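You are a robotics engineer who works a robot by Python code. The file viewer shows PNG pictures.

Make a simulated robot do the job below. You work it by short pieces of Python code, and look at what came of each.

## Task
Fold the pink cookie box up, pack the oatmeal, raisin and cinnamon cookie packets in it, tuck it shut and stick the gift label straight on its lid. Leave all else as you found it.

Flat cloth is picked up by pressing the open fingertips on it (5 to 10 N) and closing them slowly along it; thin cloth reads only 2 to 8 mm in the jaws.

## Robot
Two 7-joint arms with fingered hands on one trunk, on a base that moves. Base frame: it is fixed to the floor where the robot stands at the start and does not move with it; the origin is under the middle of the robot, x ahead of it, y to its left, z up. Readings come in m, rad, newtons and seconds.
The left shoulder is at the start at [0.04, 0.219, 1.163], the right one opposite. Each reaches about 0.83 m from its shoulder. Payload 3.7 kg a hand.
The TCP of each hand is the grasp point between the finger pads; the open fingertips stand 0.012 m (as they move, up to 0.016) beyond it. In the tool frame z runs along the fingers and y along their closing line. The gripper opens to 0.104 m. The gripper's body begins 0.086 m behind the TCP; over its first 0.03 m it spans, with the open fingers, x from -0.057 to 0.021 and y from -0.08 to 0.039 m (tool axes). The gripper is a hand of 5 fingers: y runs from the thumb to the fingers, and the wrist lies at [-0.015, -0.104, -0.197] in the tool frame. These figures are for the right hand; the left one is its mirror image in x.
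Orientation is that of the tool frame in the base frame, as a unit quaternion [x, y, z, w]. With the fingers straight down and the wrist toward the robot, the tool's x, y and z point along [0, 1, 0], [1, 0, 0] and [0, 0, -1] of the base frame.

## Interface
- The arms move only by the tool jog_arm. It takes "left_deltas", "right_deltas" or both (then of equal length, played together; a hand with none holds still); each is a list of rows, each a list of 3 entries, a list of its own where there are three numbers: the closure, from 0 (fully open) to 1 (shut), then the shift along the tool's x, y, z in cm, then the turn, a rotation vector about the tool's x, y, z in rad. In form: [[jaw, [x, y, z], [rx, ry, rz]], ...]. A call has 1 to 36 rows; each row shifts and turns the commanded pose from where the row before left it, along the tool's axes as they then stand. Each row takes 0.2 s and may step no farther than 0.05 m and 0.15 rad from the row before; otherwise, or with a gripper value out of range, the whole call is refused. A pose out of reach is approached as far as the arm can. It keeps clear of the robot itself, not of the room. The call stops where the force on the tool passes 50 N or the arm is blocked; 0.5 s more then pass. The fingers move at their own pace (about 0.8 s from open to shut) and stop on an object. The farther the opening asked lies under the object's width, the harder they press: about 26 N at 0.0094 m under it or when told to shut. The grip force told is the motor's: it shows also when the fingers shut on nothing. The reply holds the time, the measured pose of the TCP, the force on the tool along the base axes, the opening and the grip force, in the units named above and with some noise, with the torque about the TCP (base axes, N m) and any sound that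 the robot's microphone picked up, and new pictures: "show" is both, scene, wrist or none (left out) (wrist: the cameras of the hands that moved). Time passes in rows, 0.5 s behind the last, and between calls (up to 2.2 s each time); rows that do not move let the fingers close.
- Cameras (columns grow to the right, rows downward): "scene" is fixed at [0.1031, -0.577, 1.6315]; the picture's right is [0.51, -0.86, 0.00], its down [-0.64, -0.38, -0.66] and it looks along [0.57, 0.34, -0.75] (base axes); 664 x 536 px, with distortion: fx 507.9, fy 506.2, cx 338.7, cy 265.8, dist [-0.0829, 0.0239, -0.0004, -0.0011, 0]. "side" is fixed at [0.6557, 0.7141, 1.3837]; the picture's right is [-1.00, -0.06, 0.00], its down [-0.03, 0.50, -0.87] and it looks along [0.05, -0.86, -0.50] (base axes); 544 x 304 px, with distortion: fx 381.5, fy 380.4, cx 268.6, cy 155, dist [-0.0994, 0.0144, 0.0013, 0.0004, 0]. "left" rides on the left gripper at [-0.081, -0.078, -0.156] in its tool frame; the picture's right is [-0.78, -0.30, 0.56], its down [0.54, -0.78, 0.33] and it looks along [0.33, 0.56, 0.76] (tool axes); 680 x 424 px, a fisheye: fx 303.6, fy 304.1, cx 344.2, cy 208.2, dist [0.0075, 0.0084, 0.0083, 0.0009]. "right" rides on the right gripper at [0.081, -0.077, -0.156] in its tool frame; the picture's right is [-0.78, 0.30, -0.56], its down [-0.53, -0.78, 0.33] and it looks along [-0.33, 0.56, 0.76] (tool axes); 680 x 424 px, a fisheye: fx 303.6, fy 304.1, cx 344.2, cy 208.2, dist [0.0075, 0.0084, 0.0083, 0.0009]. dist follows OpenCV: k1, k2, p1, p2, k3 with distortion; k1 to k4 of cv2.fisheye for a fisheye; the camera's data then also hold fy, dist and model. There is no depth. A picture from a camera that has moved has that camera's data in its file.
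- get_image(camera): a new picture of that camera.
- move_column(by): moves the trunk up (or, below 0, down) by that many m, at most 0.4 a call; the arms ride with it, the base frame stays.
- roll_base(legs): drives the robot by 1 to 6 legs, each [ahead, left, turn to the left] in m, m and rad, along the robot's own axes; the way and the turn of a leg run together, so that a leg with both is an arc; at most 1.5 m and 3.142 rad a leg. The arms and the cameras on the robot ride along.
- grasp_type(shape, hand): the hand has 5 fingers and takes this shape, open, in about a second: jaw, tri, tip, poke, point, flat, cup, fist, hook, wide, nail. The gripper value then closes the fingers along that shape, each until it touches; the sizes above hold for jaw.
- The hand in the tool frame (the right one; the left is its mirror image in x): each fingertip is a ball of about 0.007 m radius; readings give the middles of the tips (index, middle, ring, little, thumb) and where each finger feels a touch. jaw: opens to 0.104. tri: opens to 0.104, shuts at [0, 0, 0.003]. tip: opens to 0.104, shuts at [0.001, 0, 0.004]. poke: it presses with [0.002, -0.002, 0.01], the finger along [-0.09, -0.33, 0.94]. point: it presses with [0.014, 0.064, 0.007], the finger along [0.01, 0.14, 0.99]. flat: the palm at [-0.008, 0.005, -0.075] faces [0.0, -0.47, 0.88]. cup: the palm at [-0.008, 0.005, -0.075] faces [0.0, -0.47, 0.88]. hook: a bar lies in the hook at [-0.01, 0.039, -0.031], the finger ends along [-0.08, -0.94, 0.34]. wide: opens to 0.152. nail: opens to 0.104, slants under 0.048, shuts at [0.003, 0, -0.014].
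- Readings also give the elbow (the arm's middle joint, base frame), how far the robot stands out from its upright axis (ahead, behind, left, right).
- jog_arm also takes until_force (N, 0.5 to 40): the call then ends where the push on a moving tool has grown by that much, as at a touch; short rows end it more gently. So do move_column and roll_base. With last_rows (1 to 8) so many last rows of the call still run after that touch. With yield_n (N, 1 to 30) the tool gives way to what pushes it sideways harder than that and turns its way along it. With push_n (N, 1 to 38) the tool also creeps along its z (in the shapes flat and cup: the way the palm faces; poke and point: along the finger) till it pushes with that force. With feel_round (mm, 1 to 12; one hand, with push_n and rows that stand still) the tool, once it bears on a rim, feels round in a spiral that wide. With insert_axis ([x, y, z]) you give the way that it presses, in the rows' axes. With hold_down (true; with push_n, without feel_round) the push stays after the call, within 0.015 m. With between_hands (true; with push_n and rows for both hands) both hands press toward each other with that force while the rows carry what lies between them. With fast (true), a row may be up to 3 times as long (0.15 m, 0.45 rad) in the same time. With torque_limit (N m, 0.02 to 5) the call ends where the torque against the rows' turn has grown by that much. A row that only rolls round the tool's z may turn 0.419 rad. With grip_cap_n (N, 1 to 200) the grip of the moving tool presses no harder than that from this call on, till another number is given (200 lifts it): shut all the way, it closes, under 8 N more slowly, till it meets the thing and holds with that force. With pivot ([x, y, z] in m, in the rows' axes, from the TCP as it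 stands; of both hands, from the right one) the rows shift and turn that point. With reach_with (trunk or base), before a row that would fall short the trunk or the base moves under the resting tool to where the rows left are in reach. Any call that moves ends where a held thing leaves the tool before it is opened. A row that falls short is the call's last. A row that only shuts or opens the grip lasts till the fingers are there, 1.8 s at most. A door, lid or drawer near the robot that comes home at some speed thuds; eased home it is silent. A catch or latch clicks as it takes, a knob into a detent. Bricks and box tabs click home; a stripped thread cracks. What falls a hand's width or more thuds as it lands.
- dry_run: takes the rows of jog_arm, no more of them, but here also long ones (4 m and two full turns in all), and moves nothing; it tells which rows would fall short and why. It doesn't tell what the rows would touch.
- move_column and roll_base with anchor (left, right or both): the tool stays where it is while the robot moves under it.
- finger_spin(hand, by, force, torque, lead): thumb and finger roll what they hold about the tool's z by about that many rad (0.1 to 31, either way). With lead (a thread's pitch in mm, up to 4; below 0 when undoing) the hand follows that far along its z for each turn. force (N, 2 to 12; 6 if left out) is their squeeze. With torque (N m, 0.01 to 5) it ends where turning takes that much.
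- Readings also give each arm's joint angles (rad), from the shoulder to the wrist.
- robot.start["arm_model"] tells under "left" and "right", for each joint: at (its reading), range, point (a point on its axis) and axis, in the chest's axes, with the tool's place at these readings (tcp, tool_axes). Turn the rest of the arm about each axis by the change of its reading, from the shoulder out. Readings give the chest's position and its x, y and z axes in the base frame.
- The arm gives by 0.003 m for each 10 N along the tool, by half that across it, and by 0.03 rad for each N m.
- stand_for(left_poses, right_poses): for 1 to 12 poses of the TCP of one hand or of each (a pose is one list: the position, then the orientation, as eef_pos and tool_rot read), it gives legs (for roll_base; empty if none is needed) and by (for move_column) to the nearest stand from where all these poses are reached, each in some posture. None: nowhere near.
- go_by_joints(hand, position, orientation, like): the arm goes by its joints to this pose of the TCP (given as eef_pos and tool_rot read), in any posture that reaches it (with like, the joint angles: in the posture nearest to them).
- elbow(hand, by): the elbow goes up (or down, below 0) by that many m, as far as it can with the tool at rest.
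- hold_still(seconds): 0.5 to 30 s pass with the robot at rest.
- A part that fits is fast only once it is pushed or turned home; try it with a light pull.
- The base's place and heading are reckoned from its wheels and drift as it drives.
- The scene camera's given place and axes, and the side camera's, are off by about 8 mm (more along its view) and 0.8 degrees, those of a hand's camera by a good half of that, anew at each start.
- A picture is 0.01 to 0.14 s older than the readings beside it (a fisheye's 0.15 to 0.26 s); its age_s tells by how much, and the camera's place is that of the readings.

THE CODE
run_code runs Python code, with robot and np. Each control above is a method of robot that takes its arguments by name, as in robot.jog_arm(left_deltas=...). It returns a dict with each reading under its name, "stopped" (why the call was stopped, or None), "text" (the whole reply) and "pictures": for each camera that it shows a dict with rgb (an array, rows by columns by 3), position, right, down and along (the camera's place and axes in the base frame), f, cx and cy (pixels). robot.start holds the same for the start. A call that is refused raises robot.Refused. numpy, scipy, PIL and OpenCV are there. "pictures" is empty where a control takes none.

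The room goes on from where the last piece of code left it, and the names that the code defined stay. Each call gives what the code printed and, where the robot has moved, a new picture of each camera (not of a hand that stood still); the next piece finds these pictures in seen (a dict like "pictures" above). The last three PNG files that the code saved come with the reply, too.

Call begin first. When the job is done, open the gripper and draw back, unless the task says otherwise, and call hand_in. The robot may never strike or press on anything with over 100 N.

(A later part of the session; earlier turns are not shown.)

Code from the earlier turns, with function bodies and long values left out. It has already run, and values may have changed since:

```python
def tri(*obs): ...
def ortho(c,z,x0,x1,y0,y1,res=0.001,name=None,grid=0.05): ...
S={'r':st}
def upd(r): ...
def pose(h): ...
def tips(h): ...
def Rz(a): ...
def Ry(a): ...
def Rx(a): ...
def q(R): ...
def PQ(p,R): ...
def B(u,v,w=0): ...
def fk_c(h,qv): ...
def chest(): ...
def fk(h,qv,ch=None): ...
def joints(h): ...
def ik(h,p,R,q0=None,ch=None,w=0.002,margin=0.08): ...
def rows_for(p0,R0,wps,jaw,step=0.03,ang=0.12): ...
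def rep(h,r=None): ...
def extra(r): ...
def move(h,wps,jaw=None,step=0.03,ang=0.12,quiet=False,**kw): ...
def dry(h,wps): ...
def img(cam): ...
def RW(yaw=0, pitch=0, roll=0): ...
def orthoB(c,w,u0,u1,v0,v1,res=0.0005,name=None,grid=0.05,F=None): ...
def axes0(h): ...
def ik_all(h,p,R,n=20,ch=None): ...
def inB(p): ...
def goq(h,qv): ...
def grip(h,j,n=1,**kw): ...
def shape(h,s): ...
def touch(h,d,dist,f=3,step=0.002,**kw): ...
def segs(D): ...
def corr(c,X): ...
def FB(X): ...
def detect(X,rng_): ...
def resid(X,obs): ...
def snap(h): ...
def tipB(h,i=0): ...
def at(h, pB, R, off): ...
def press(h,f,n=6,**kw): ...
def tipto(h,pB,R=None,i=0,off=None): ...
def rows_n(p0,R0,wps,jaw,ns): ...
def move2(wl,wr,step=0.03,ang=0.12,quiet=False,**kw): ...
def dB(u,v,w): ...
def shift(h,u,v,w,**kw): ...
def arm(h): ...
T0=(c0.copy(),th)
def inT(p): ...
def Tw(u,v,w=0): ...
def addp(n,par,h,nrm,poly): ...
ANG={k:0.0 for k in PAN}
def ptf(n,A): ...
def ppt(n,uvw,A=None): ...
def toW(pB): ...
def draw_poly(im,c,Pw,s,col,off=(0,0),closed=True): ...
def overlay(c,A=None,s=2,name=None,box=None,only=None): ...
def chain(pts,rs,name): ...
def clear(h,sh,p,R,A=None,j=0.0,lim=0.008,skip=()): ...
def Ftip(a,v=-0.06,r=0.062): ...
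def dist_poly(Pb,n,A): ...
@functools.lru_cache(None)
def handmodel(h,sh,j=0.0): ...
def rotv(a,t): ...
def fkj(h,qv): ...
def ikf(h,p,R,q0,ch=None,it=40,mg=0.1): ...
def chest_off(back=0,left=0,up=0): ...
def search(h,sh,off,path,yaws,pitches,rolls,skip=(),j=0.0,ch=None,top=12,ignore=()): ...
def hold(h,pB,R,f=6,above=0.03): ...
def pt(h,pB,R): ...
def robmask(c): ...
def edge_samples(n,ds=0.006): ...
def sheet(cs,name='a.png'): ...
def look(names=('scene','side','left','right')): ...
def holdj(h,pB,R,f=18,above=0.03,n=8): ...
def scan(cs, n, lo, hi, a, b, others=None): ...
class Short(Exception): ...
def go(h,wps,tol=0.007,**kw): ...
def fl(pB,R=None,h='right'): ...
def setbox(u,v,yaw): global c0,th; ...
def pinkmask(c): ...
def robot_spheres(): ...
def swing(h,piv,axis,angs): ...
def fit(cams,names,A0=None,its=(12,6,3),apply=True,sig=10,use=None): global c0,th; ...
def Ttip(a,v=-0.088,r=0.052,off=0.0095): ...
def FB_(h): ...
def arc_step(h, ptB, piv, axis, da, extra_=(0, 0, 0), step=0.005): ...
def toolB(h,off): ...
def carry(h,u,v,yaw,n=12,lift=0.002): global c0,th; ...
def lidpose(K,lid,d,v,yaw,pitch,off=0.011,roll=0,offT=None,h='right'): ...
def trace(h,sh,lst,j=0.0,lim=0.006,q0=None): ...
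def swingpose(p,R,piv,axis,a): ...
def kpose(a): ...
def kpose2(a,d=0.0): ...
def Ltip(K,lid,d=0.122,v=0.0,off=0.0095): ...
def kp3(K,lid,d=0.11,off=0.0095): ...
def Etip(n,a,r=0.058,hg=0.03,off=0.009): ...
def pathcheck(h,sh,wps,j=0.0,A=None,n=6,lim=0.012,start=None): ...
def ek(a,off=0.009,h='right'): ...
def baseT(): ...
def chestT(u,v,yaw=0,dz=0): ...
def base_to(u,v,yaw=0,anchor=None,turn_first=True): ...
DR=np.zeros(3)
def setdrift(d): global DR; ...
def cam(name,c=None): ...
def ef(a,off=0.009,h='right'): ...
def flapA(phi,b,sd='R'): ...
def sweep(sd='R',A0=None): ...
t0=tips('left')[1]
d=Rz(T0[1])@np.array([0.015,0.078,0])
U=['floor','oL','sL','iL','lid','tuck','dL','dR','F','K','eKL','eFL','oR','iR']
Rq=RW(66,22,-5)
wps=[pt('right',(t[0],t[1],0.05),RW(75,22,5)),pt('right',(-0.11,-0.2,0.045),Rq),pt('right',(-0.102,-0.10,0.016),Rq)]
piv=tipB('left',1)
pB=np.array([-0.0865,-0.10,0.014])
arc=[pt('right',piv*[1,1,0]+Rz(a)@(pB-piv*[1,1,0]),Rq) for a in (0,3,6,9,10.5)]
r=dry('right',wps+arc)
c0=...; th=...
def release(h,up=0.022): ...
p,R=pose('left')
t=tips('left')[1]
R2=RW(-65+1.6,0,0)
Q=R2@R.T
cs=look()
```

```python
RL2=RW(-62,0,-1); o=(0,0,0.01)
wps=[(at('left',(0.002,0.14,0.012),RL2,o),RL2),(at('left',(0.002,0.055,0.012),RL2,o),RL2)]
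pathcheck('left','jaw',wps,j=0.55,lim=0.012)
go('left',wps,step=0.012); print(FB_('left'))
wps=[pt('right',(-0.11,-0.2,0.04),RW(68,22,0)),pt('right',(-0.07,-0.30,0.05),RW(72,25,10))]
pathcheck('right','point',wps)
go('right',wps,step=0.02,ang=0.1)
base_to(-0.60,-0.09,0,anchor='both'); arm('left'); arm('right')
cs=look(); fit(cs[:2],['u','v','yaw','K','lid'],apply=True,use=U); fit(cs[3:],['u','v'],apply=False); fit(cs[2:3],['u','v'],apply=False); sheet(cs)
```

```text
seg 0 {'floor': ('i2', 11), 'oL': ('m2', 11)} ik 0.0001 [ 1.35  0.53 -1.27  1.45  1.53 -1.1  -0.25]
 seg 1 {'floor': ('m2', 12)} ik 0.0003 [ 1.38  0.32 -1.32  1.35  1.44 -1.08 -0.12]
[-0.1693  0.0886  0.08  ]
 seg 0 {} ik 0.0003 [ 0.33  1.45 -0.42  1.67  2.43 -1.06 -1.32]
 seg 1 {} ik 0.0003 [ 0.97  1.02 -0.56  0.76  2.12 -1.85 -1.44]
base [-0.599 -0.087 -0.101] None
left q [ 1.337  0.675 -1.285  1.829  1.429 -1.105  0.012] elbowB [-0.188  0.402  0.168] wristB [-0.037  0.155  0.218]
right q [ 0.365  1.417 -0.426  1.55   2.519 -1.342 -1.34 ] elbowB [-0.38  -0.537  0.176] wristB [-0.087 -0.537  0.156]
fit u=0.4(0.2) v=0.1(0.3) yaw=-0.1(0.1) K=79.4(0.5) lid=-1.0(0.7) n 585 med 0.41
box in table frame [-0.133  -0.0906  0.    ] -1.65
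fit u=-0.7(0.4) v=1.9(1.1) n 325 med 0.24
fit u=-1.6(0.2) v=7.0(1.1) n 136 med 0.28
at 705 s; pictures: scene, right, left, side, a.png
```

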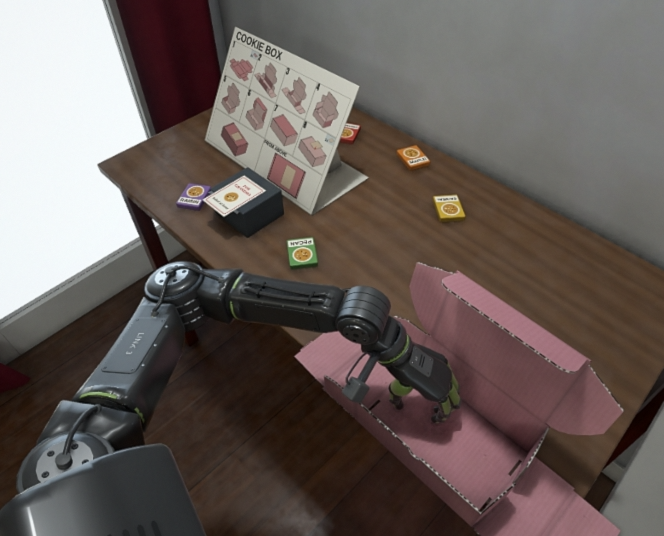

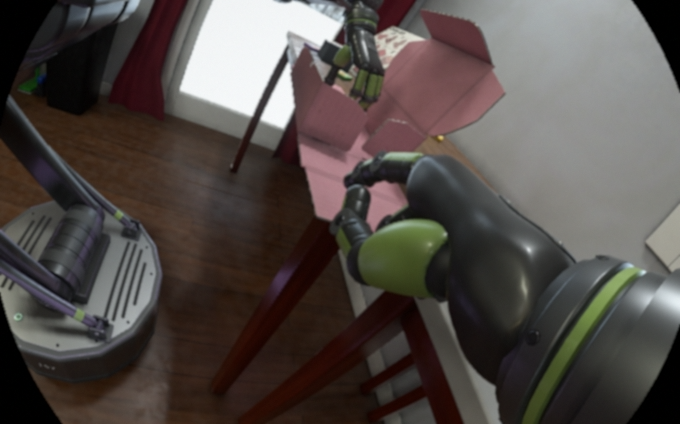

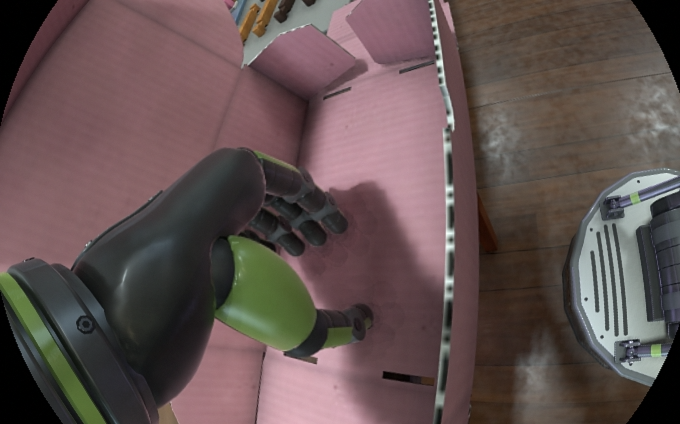

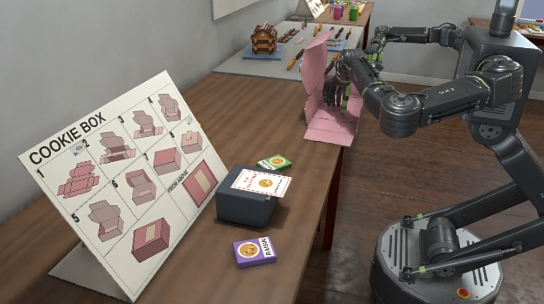

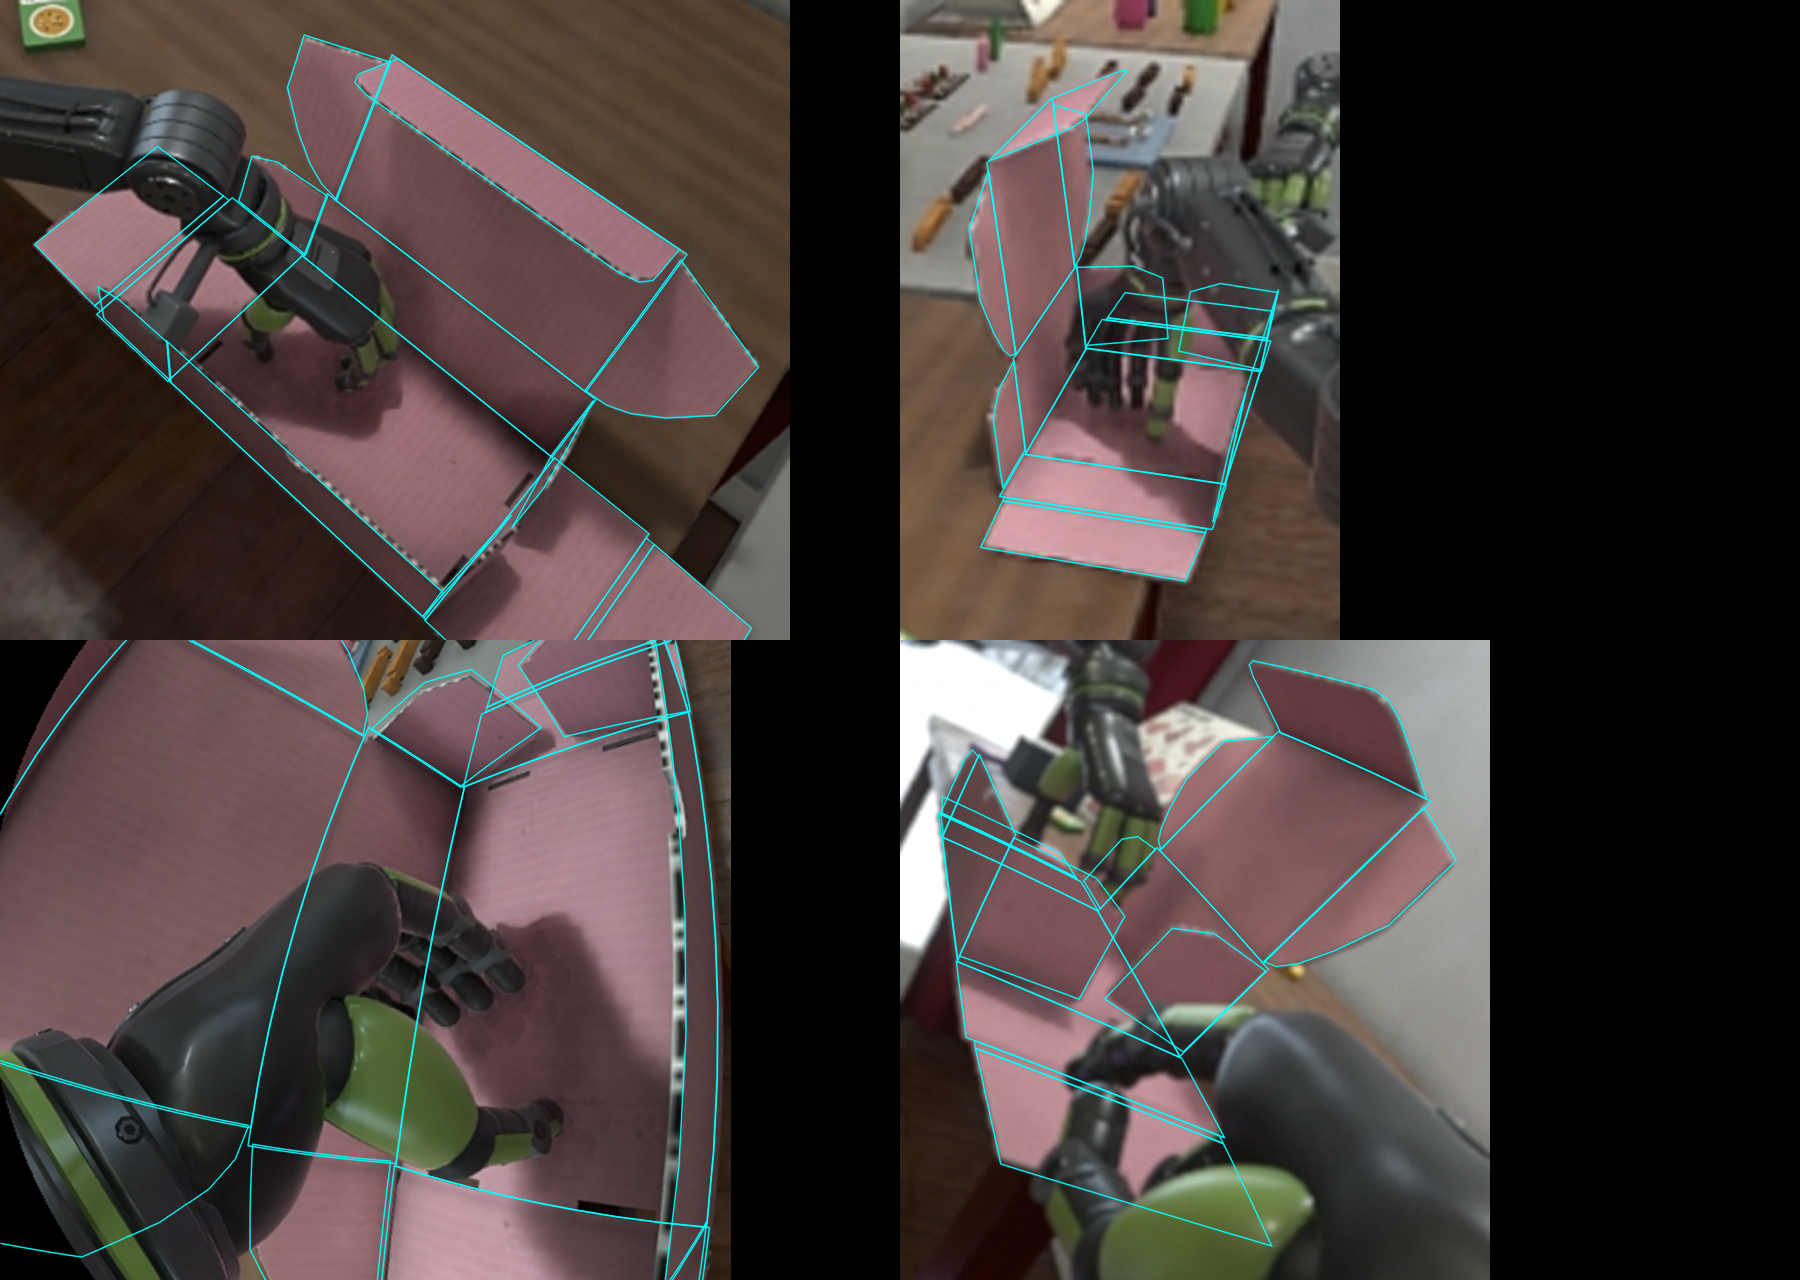

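```python
setdrift(DR+dB(-0.001,0.002,0))
ANG['F']=87
def sp(phi,b,off=0.009,h='right',r=0.058,u=-0.035):
    s=1 if h=='right' else -1; sd='R' if s>0 else 'L'; A=flapA(phi,b,sd); tot=phi+b
    R=RW(s*np.interp(tot,[0,117,200],[62,70,72]),np.interp(tot,[0,40,117,200],[48,45,32,8]),s*np.interp(tot,[0,117],[0,8]))
    return pt(h,ppt('i'+sd,(u,-s*(0.204+r),-off),A),R),A
seq=[(0,0),(5,12),(12,24),(25,27),(40,27),(55,27),(70,27),(80,27),(89,27),(89,45),(89,65),(89,85),(89,105)]
trace('right','point',[sp(0,0,0.022)]+[sp(*a) for a in seq],lim=0.008)
wps=[pt('right',(-0.06,-0.32,0.0),RW(64,42,3)),pt('right',(-0.045,-0.305,-0.022),RW(62,48,0)),sp(0,0,0.022)[0]]
pathcheck('right','point',wps)
r=dry('right',wps+[sp(*a)[0] for a in seq[::2]])
pl=at('left',(0.002,0.055,0),RL2,o); print(clear('left','jaw',pl,RL2,flapA(89,90),j=0.55,lim=0.04))
```

```text
{} {'iR': ('i1', 3)} [-0.09  1.09 -0.17  1.53  2.72 -1.01 -1.82] 0.0 elbT [-0.56 -0.58  0.07] wrT [-0.28 -0.59 -0.01]
{} {'iR': ('i1', -8)} [-0.1   1.12 -0.15  1.56  2.73 -0.99 -1.8 ] 0.0 elbT [-0.56 -0.59  0.08] wrT [-0.28 -0.59  0.  ]
{'oR': 5, 'sR': 6, 'iR': 6} {'iR': ('i1', -3)} [-0.07  1.18 -0.15  1.59  2.74 -1.   -1.73] 0.0 elbT [-0.55 -0.6   0.1 ] wrT [-0.27 -0.59  0.03]
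{'oR': 12, 'sR': 12, 'iR': 12} {'iR': ('i2', 0)} [-0.02  1.24 -0.17  1.64  2.74 -1.   -1.63] 0.0 elbT [-0.55 -0.6   0.12] wrT [-0.26 -0.59  0.07]
{'oR': 25, 'sR': 14, 'iR': 14} {'iR': ('i2', 0)} [ 0.08  1.31 -0.2   1.71  2.71 -0.98 -1.51] 0.0 elbT [-0.54 -0.61  0.14] wrT [-0.25 -0.58  0.11]
{'oR': 40, 'sR': 14, 'iR': 14} {'iR': ('i2', 0)} [ 0.24  1.33 -0.29  1.78  2.63 -0.95 -1.34] 0.0 elbT [-0.53 -0.61  0.15] wrT [-0.24 -0.55  0.15]
{'oR': 55, 'sR': 14, 'iR': 14} {'iR': ('i2', 0)} [ 0.44  1.3  -0.39  1.84  2.49 -0.94 -1.13] 0.0 elbT [-0.51 -0.61  0.15] wrT [-0.23 -0.52  0.18]
{'oR': 70, 'sR': 14, 'iR': 14} {'iR': ('i2', 0)} [ 0.62  1.23 -0.5   1.89  2.34 -0.94 -0.93] 0.0 elbT [-0.48 -0.6   0.14] wrT [-0.22 -0.49  0.2 ]
{'oR': 80, 'sR': 14, 'iR': 14} {'iR': ('i2', 0)} [ 0.72  1.17 -0.56  1.91  2.25 -0.95 -0.81] 0.0 elbT [-0.46 -0.59  0.13] wrT [-0.21 -0.46  0.21]
{'oR': 89, 'sR': 14, 'iR': 14} {'iR': ('i2', 0)} [ 0.79  1.12 -0.62  1.93  2.17 -0.95 -0.71] 0.0 elbT [-0.45 -0.59  0.13] wrT [-0.21 -0.44  0.22]
{'oR': 89, 'sR': 22, 'iR': 22} {'iR': ('i2', 0)} [ 0.9   1.07 -0.7   1.94  2.05 -1.   -0.58] 0.0 elbT [-0.43 -0.58  0.13] wrT [-0.2  -0.41  0.23]
{'oR': 89, 'sR': 32, 'iR': 32} {'iR': ('i2', 0)} [ 0.99  1.01 -0.78  1.94  1.94 -1.06 -0.46] 0.0 elbT [-0.41 -0.57  0.14] wrT [-0.2  -0.39  0.24]
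{'oR': 89, 'sR': 42, 'iR': 42} {'iR': ('i2', 1)} [ 1.06  0.96 -0.85  1.93  1.85 -1.12 -0.38] 0.0 elbT [-0.39 -0.56  0.14] wrT [-0.19 -0.37  0.24]
{'oR': 89, 'sR': 52, 'iR': 52} {'sR': ('m1', 7), 'iR': ('i2', 1)} [ 1.11  0.92 -0.91  1.91  1.79 -1.19 -0.33] 0.0 elbT [-0.38 -0.55  0.14] wrT [-0.18 -0.35  0.24]
 seg 0 {} ik 0.0002 [-0.16  1.26 -0.09  1.44  2.76 -1.19 -1.76]
 seg 1 {} ik 0.0001 [-0.13  1.12 -0.11  1.42  2.75 -1.14 -1.85]
 seg 2 {'iR': ('i1', 3)} ik 0.0001 [-0.09  1.09 -0.16  1.53  2.71 -1.01 -1.82]
every row is in reach
right fingertips at the last pose, as now bent (base frame): [[0.418, -0.595, 0.924], [0.4, -0.676, 0.964], [0.412, -0.689, 0.967], [0.422, -0.696, 0.97], [0.397, -0.624, 0.945]]
{'floor': ('m2', 0), 'K': ('l0', 24), 'lid': ('l0', 30), 'oL': ('t2', 31), 'table': ('m2', 1)}
at 705 s; pictures: scene, side
```

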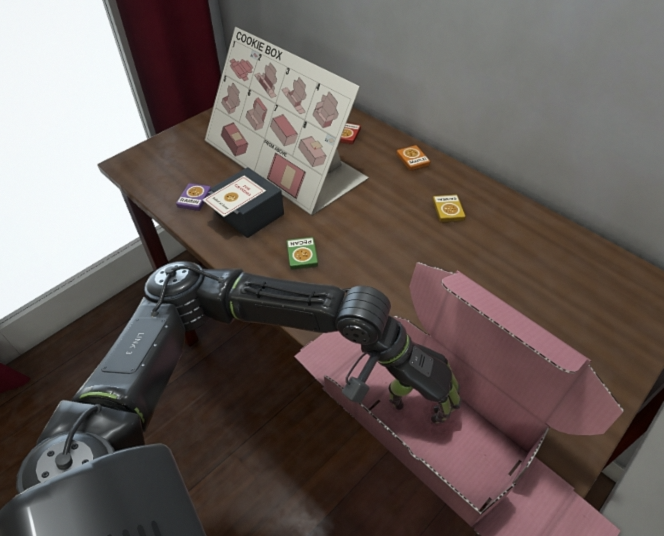

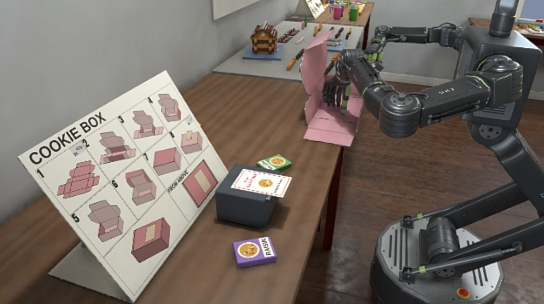

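```python
holdj('left',(0.002,0.055),RL2,20,above=0.01)
sp_=lambda phi,b,off=0.009: sp(phi,b,off,r=0.062)
wps=[pt('right',(-0.06,-0.32,0.0),RW(64,42,3)),pt('right',(-0.045,-0.305,-0.022),RW(62,48,0)),sp_(0,0,0.022)[0]]
go('right',wps,step=0.015,ang=0.1); print(tipB('right'))
go('right',[sp_(*a)[0] for a in [(0,0),(5,12),(12,24),(25,27),(35,27),(45,27)]],step=0.008,ang=0.05); print(FB_('right'),tipB('right'))
ANG.update(flapA(45,27)); cs=look(); sheet(cs)
```

```text
hold left [0.0042 0.0519 0.0088] [-0.1, 1.8, 20.9] [[-0.009, 0.0325, 0.0123], [0.0102, 0.0294, 0.0117], None, None, [-0.0027, -0.036, 0.0125]]
[[-0.0061, 0.0302, 0.0035], [0.0103, 0.0302, 0.004], [0.0283, 0.0317, -0.0004], [0.0429, 0.0328, -0.0123], [-0.0003, -0.032, 0.0033]]
[-0.0341 -0.2699 -0.022 ]
[-0.2395 -0.9783 -0.24  ] [-0.0339 -0.205   0.1185]
at 719 s; pictures: scene, right, left, side, a.png
```

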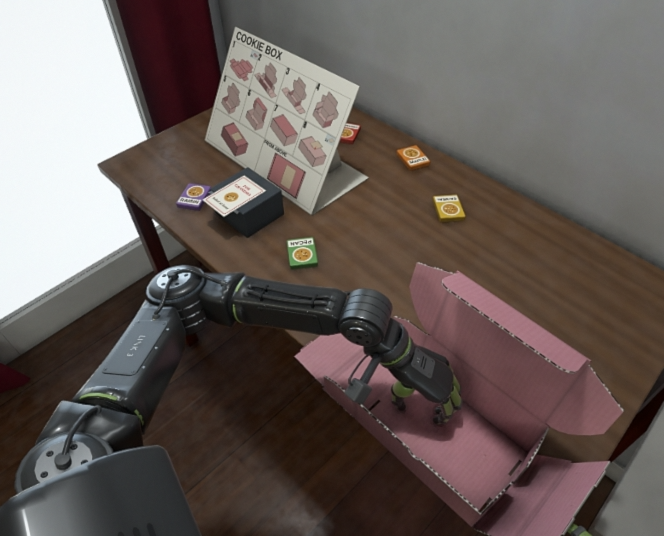

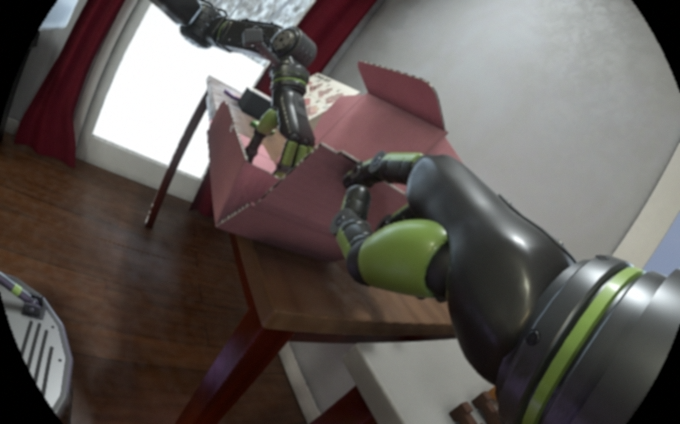

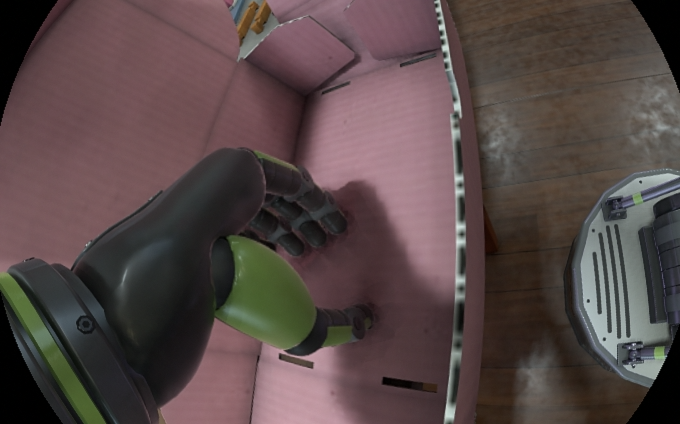

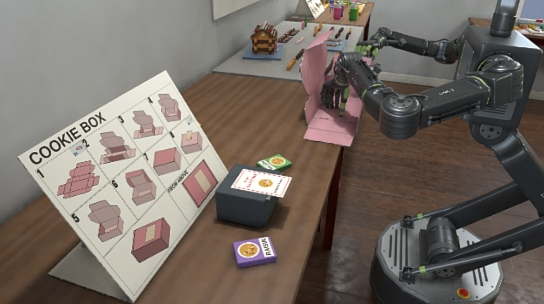

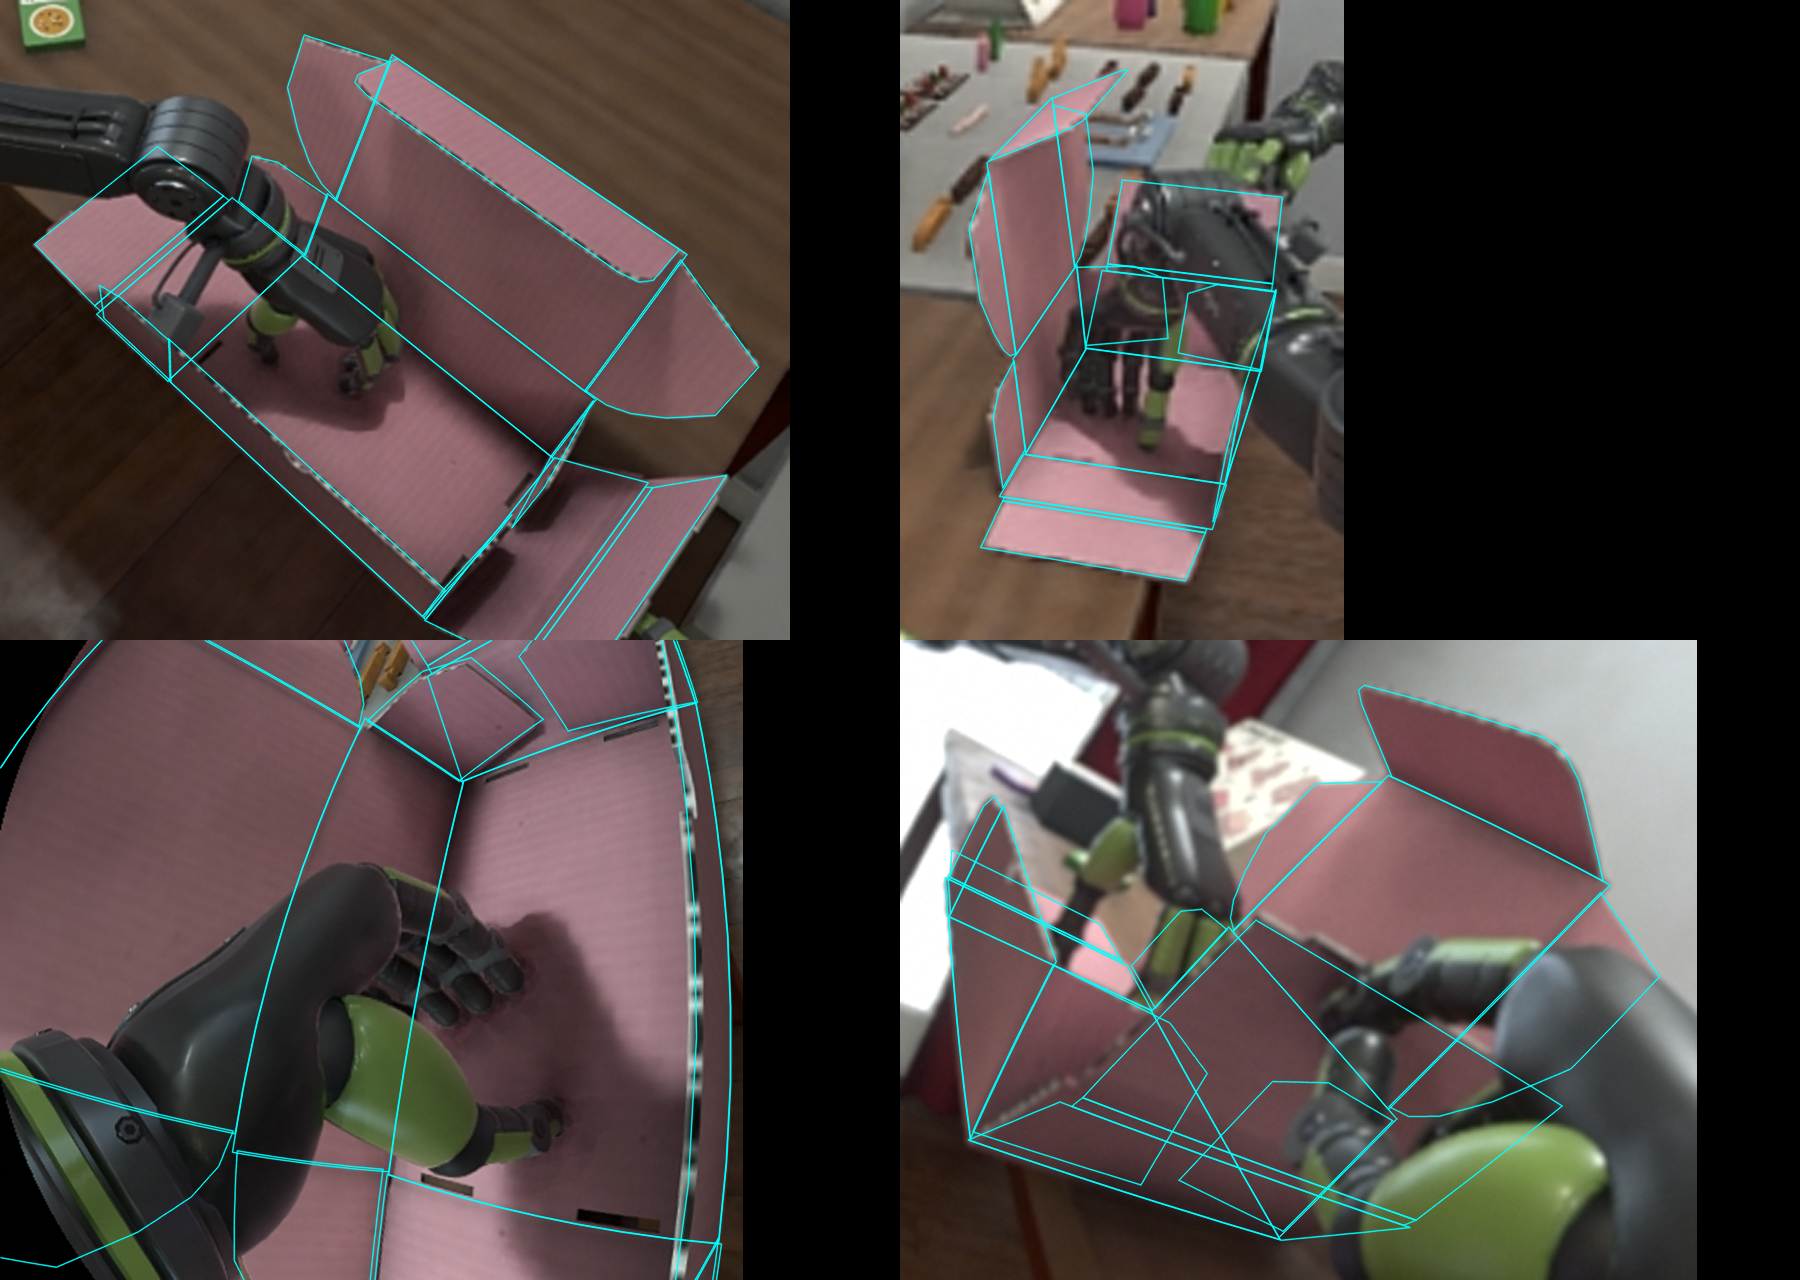

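```python
go('right',[sp_(*a)[0] for a in [(55,22),(65,18),(75,16),(85,16),(89,22),(89,35)]],step=0.007,ang=0.05); print(FB_('right'),tipB('right'))
ANG.update(flapA(89,35)); cs=look(); sheet(cs,'b.png')
go('right',[sp_(*a)[0] for a in [(89,50),(89,65),(89,80),(89,90)]],step=0.007,ang=0.05); print(FB_('right'),tipB('right'))
ANG.update(flapA(89,90)); cs=look(); sheet(cs)
```

```text
[-0.1239 -1.3614  0.17  ] [-0.0341 -0.0928  0.1444]
[0.1319 0.2748 1.97  ] [-0.0354 -0.0529  0.0965]
at 728 s; pictures: scene, right, side, b.png, a.png
```

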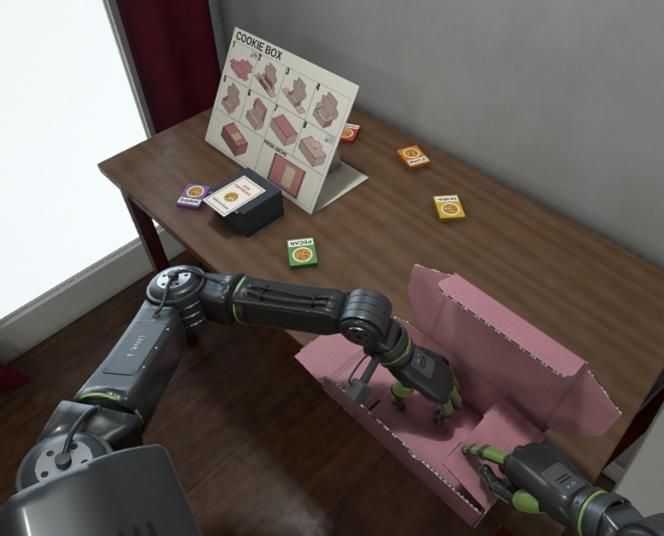

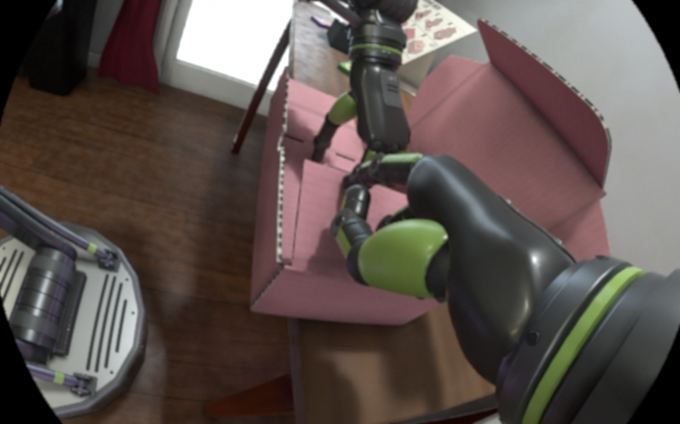

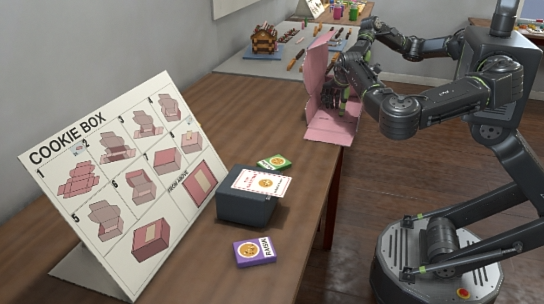

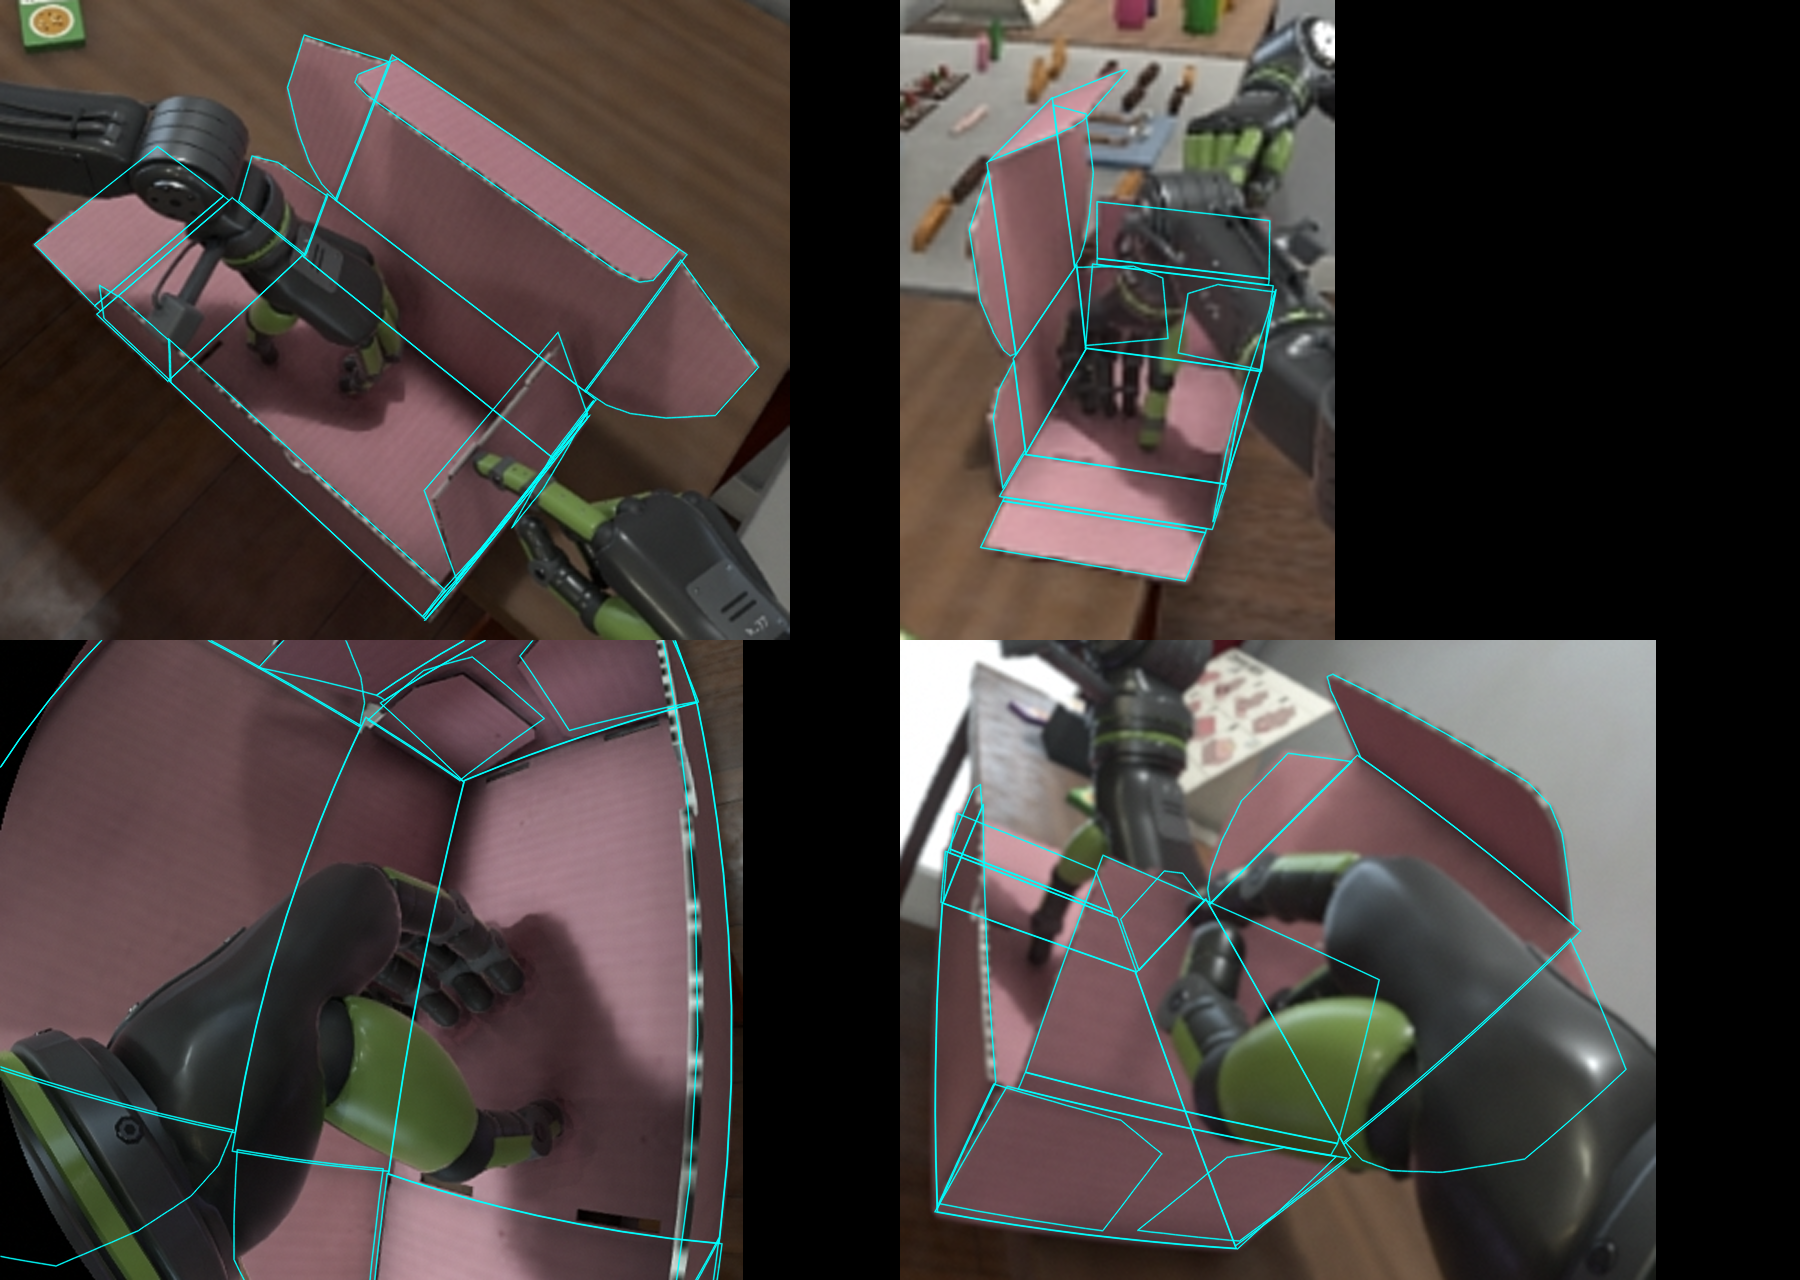

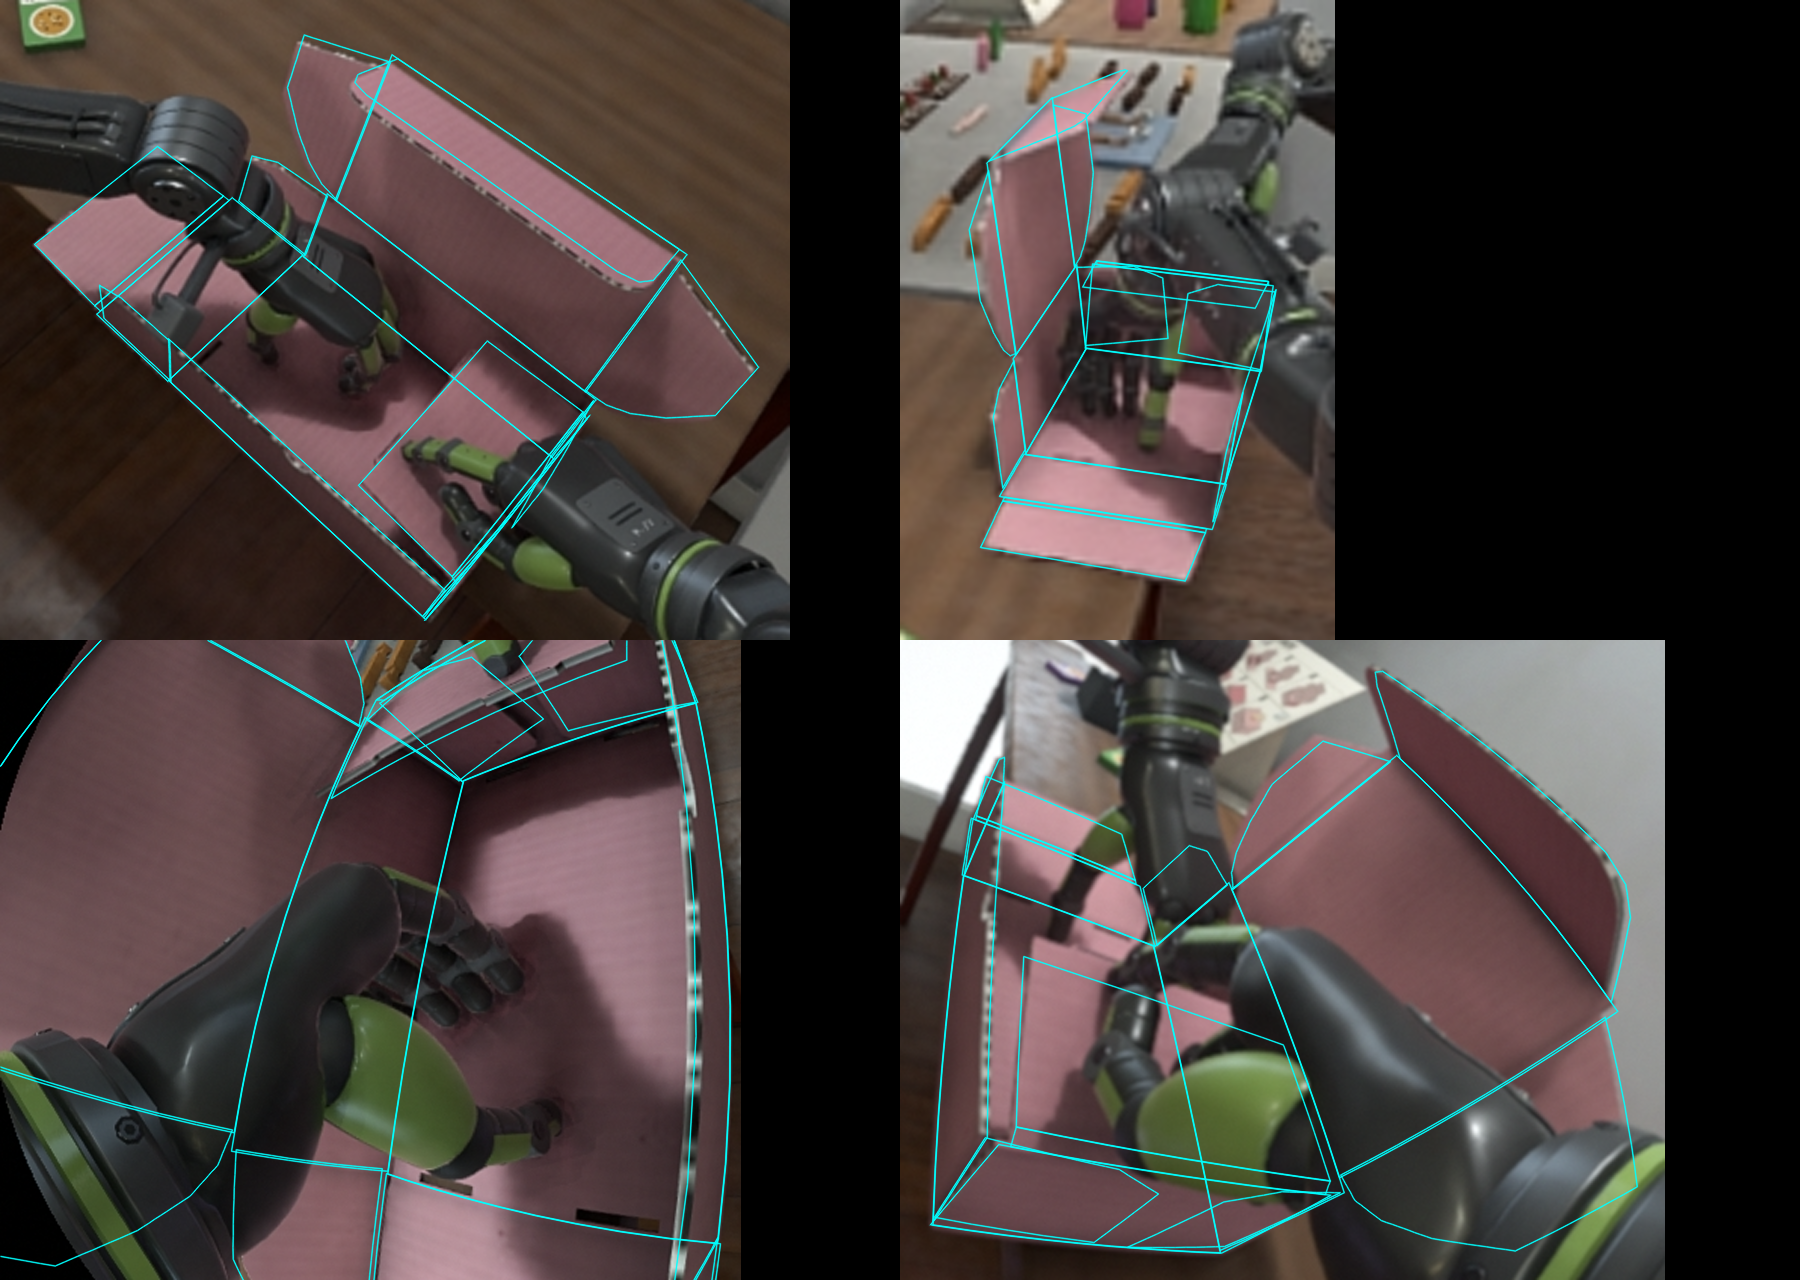

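```python
ANG.update(K=82)
def sp2(phi,b,pitch,off=0.009,h='right',r=0.062,u=-0.035):
    s=1 if h=='right' else -1; sd='R' if s>0 else 'L'; A=flapA(phi,b,sd); R=RW(s*74,pitch,s*8)
    return pt(h,ppt('i'+sd,(u,-s*(0.204+r),-off),A),R),A
trace('right','point',[sp2(90,100,5),sp2(90,112,-4),sp2(90,122,-12)],lim=0.008)
go('right',[sp2(90,100,5)[0],sp2(90,112,-4)[0],sp2(90,122,-12)[0]],step=0.006,ang=0.05); print(FB_('right'),tipB('right'))
ANG.update(flapA(89,122)); cs=look(); sheet(cs,'b.png')
go('right',[sp2(88,105,2)[0],sp2(82,88,14)[0],sp2(72,75,24)[0],sp2(64,62,30)[0],sp2(58,55,32,0.03)[0]],step=0.01,ang=0.06); print(FB_('right'),tipB('right'))
ANG.update(flapA(64,72)); cs=look(); fit([cs[0],cs[1],cs[3]],['oR','iR','K','lid'],apply=True); sheet(cs)
```

```text
{'oR': 90, 'sR': 50, 'iR': 50} {'iR': ('i2', 1)} [ 1.1   0.8  -0.82  1.85  1.72 -1.38 -0.29] 0.0 elbT [-0.35 -0.52  0.13] wrT [-0.17 -0.33  0.26]
{'oR': 90, 'sR': 56, 'iR': 56} {'iR': ('i2', 1)} [ 1.19  0.74 -0.9   1.81  1.67 -1.5  -0.22] 0.0 elbT [-0.33 -0.51  0.15] wrT [-0.16 -0.3   0.27]
{'oR': 90, 'sR': 61, 'iR': 61} {'sR': ('r1', 7), 'iR': ('i2', 1)} [ 1.27  0.68 -0.97  1.76  1.63 -1.61 -0.17] 0.0 elbT [-0.32 -0.49  0.16] wrT [-0.15 -0.28  0.28]
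[0.3242 0.6698 1.58  ] [-0.0344 -0.0554  0.0548]
[-0.5143  0.2113  0.14  ] [-0.0357 -0.1661  0.1438]
fit oR=65.8(0.1) iR=54.0(6.8) K=82.1(0.5) lid=0.2(0.7) n 938 med 0.36
box in table frame [-0.133  -0.0906  0.    ] -1.65
at 737 s; pictures: scene, right, side, b.png, a.png
```

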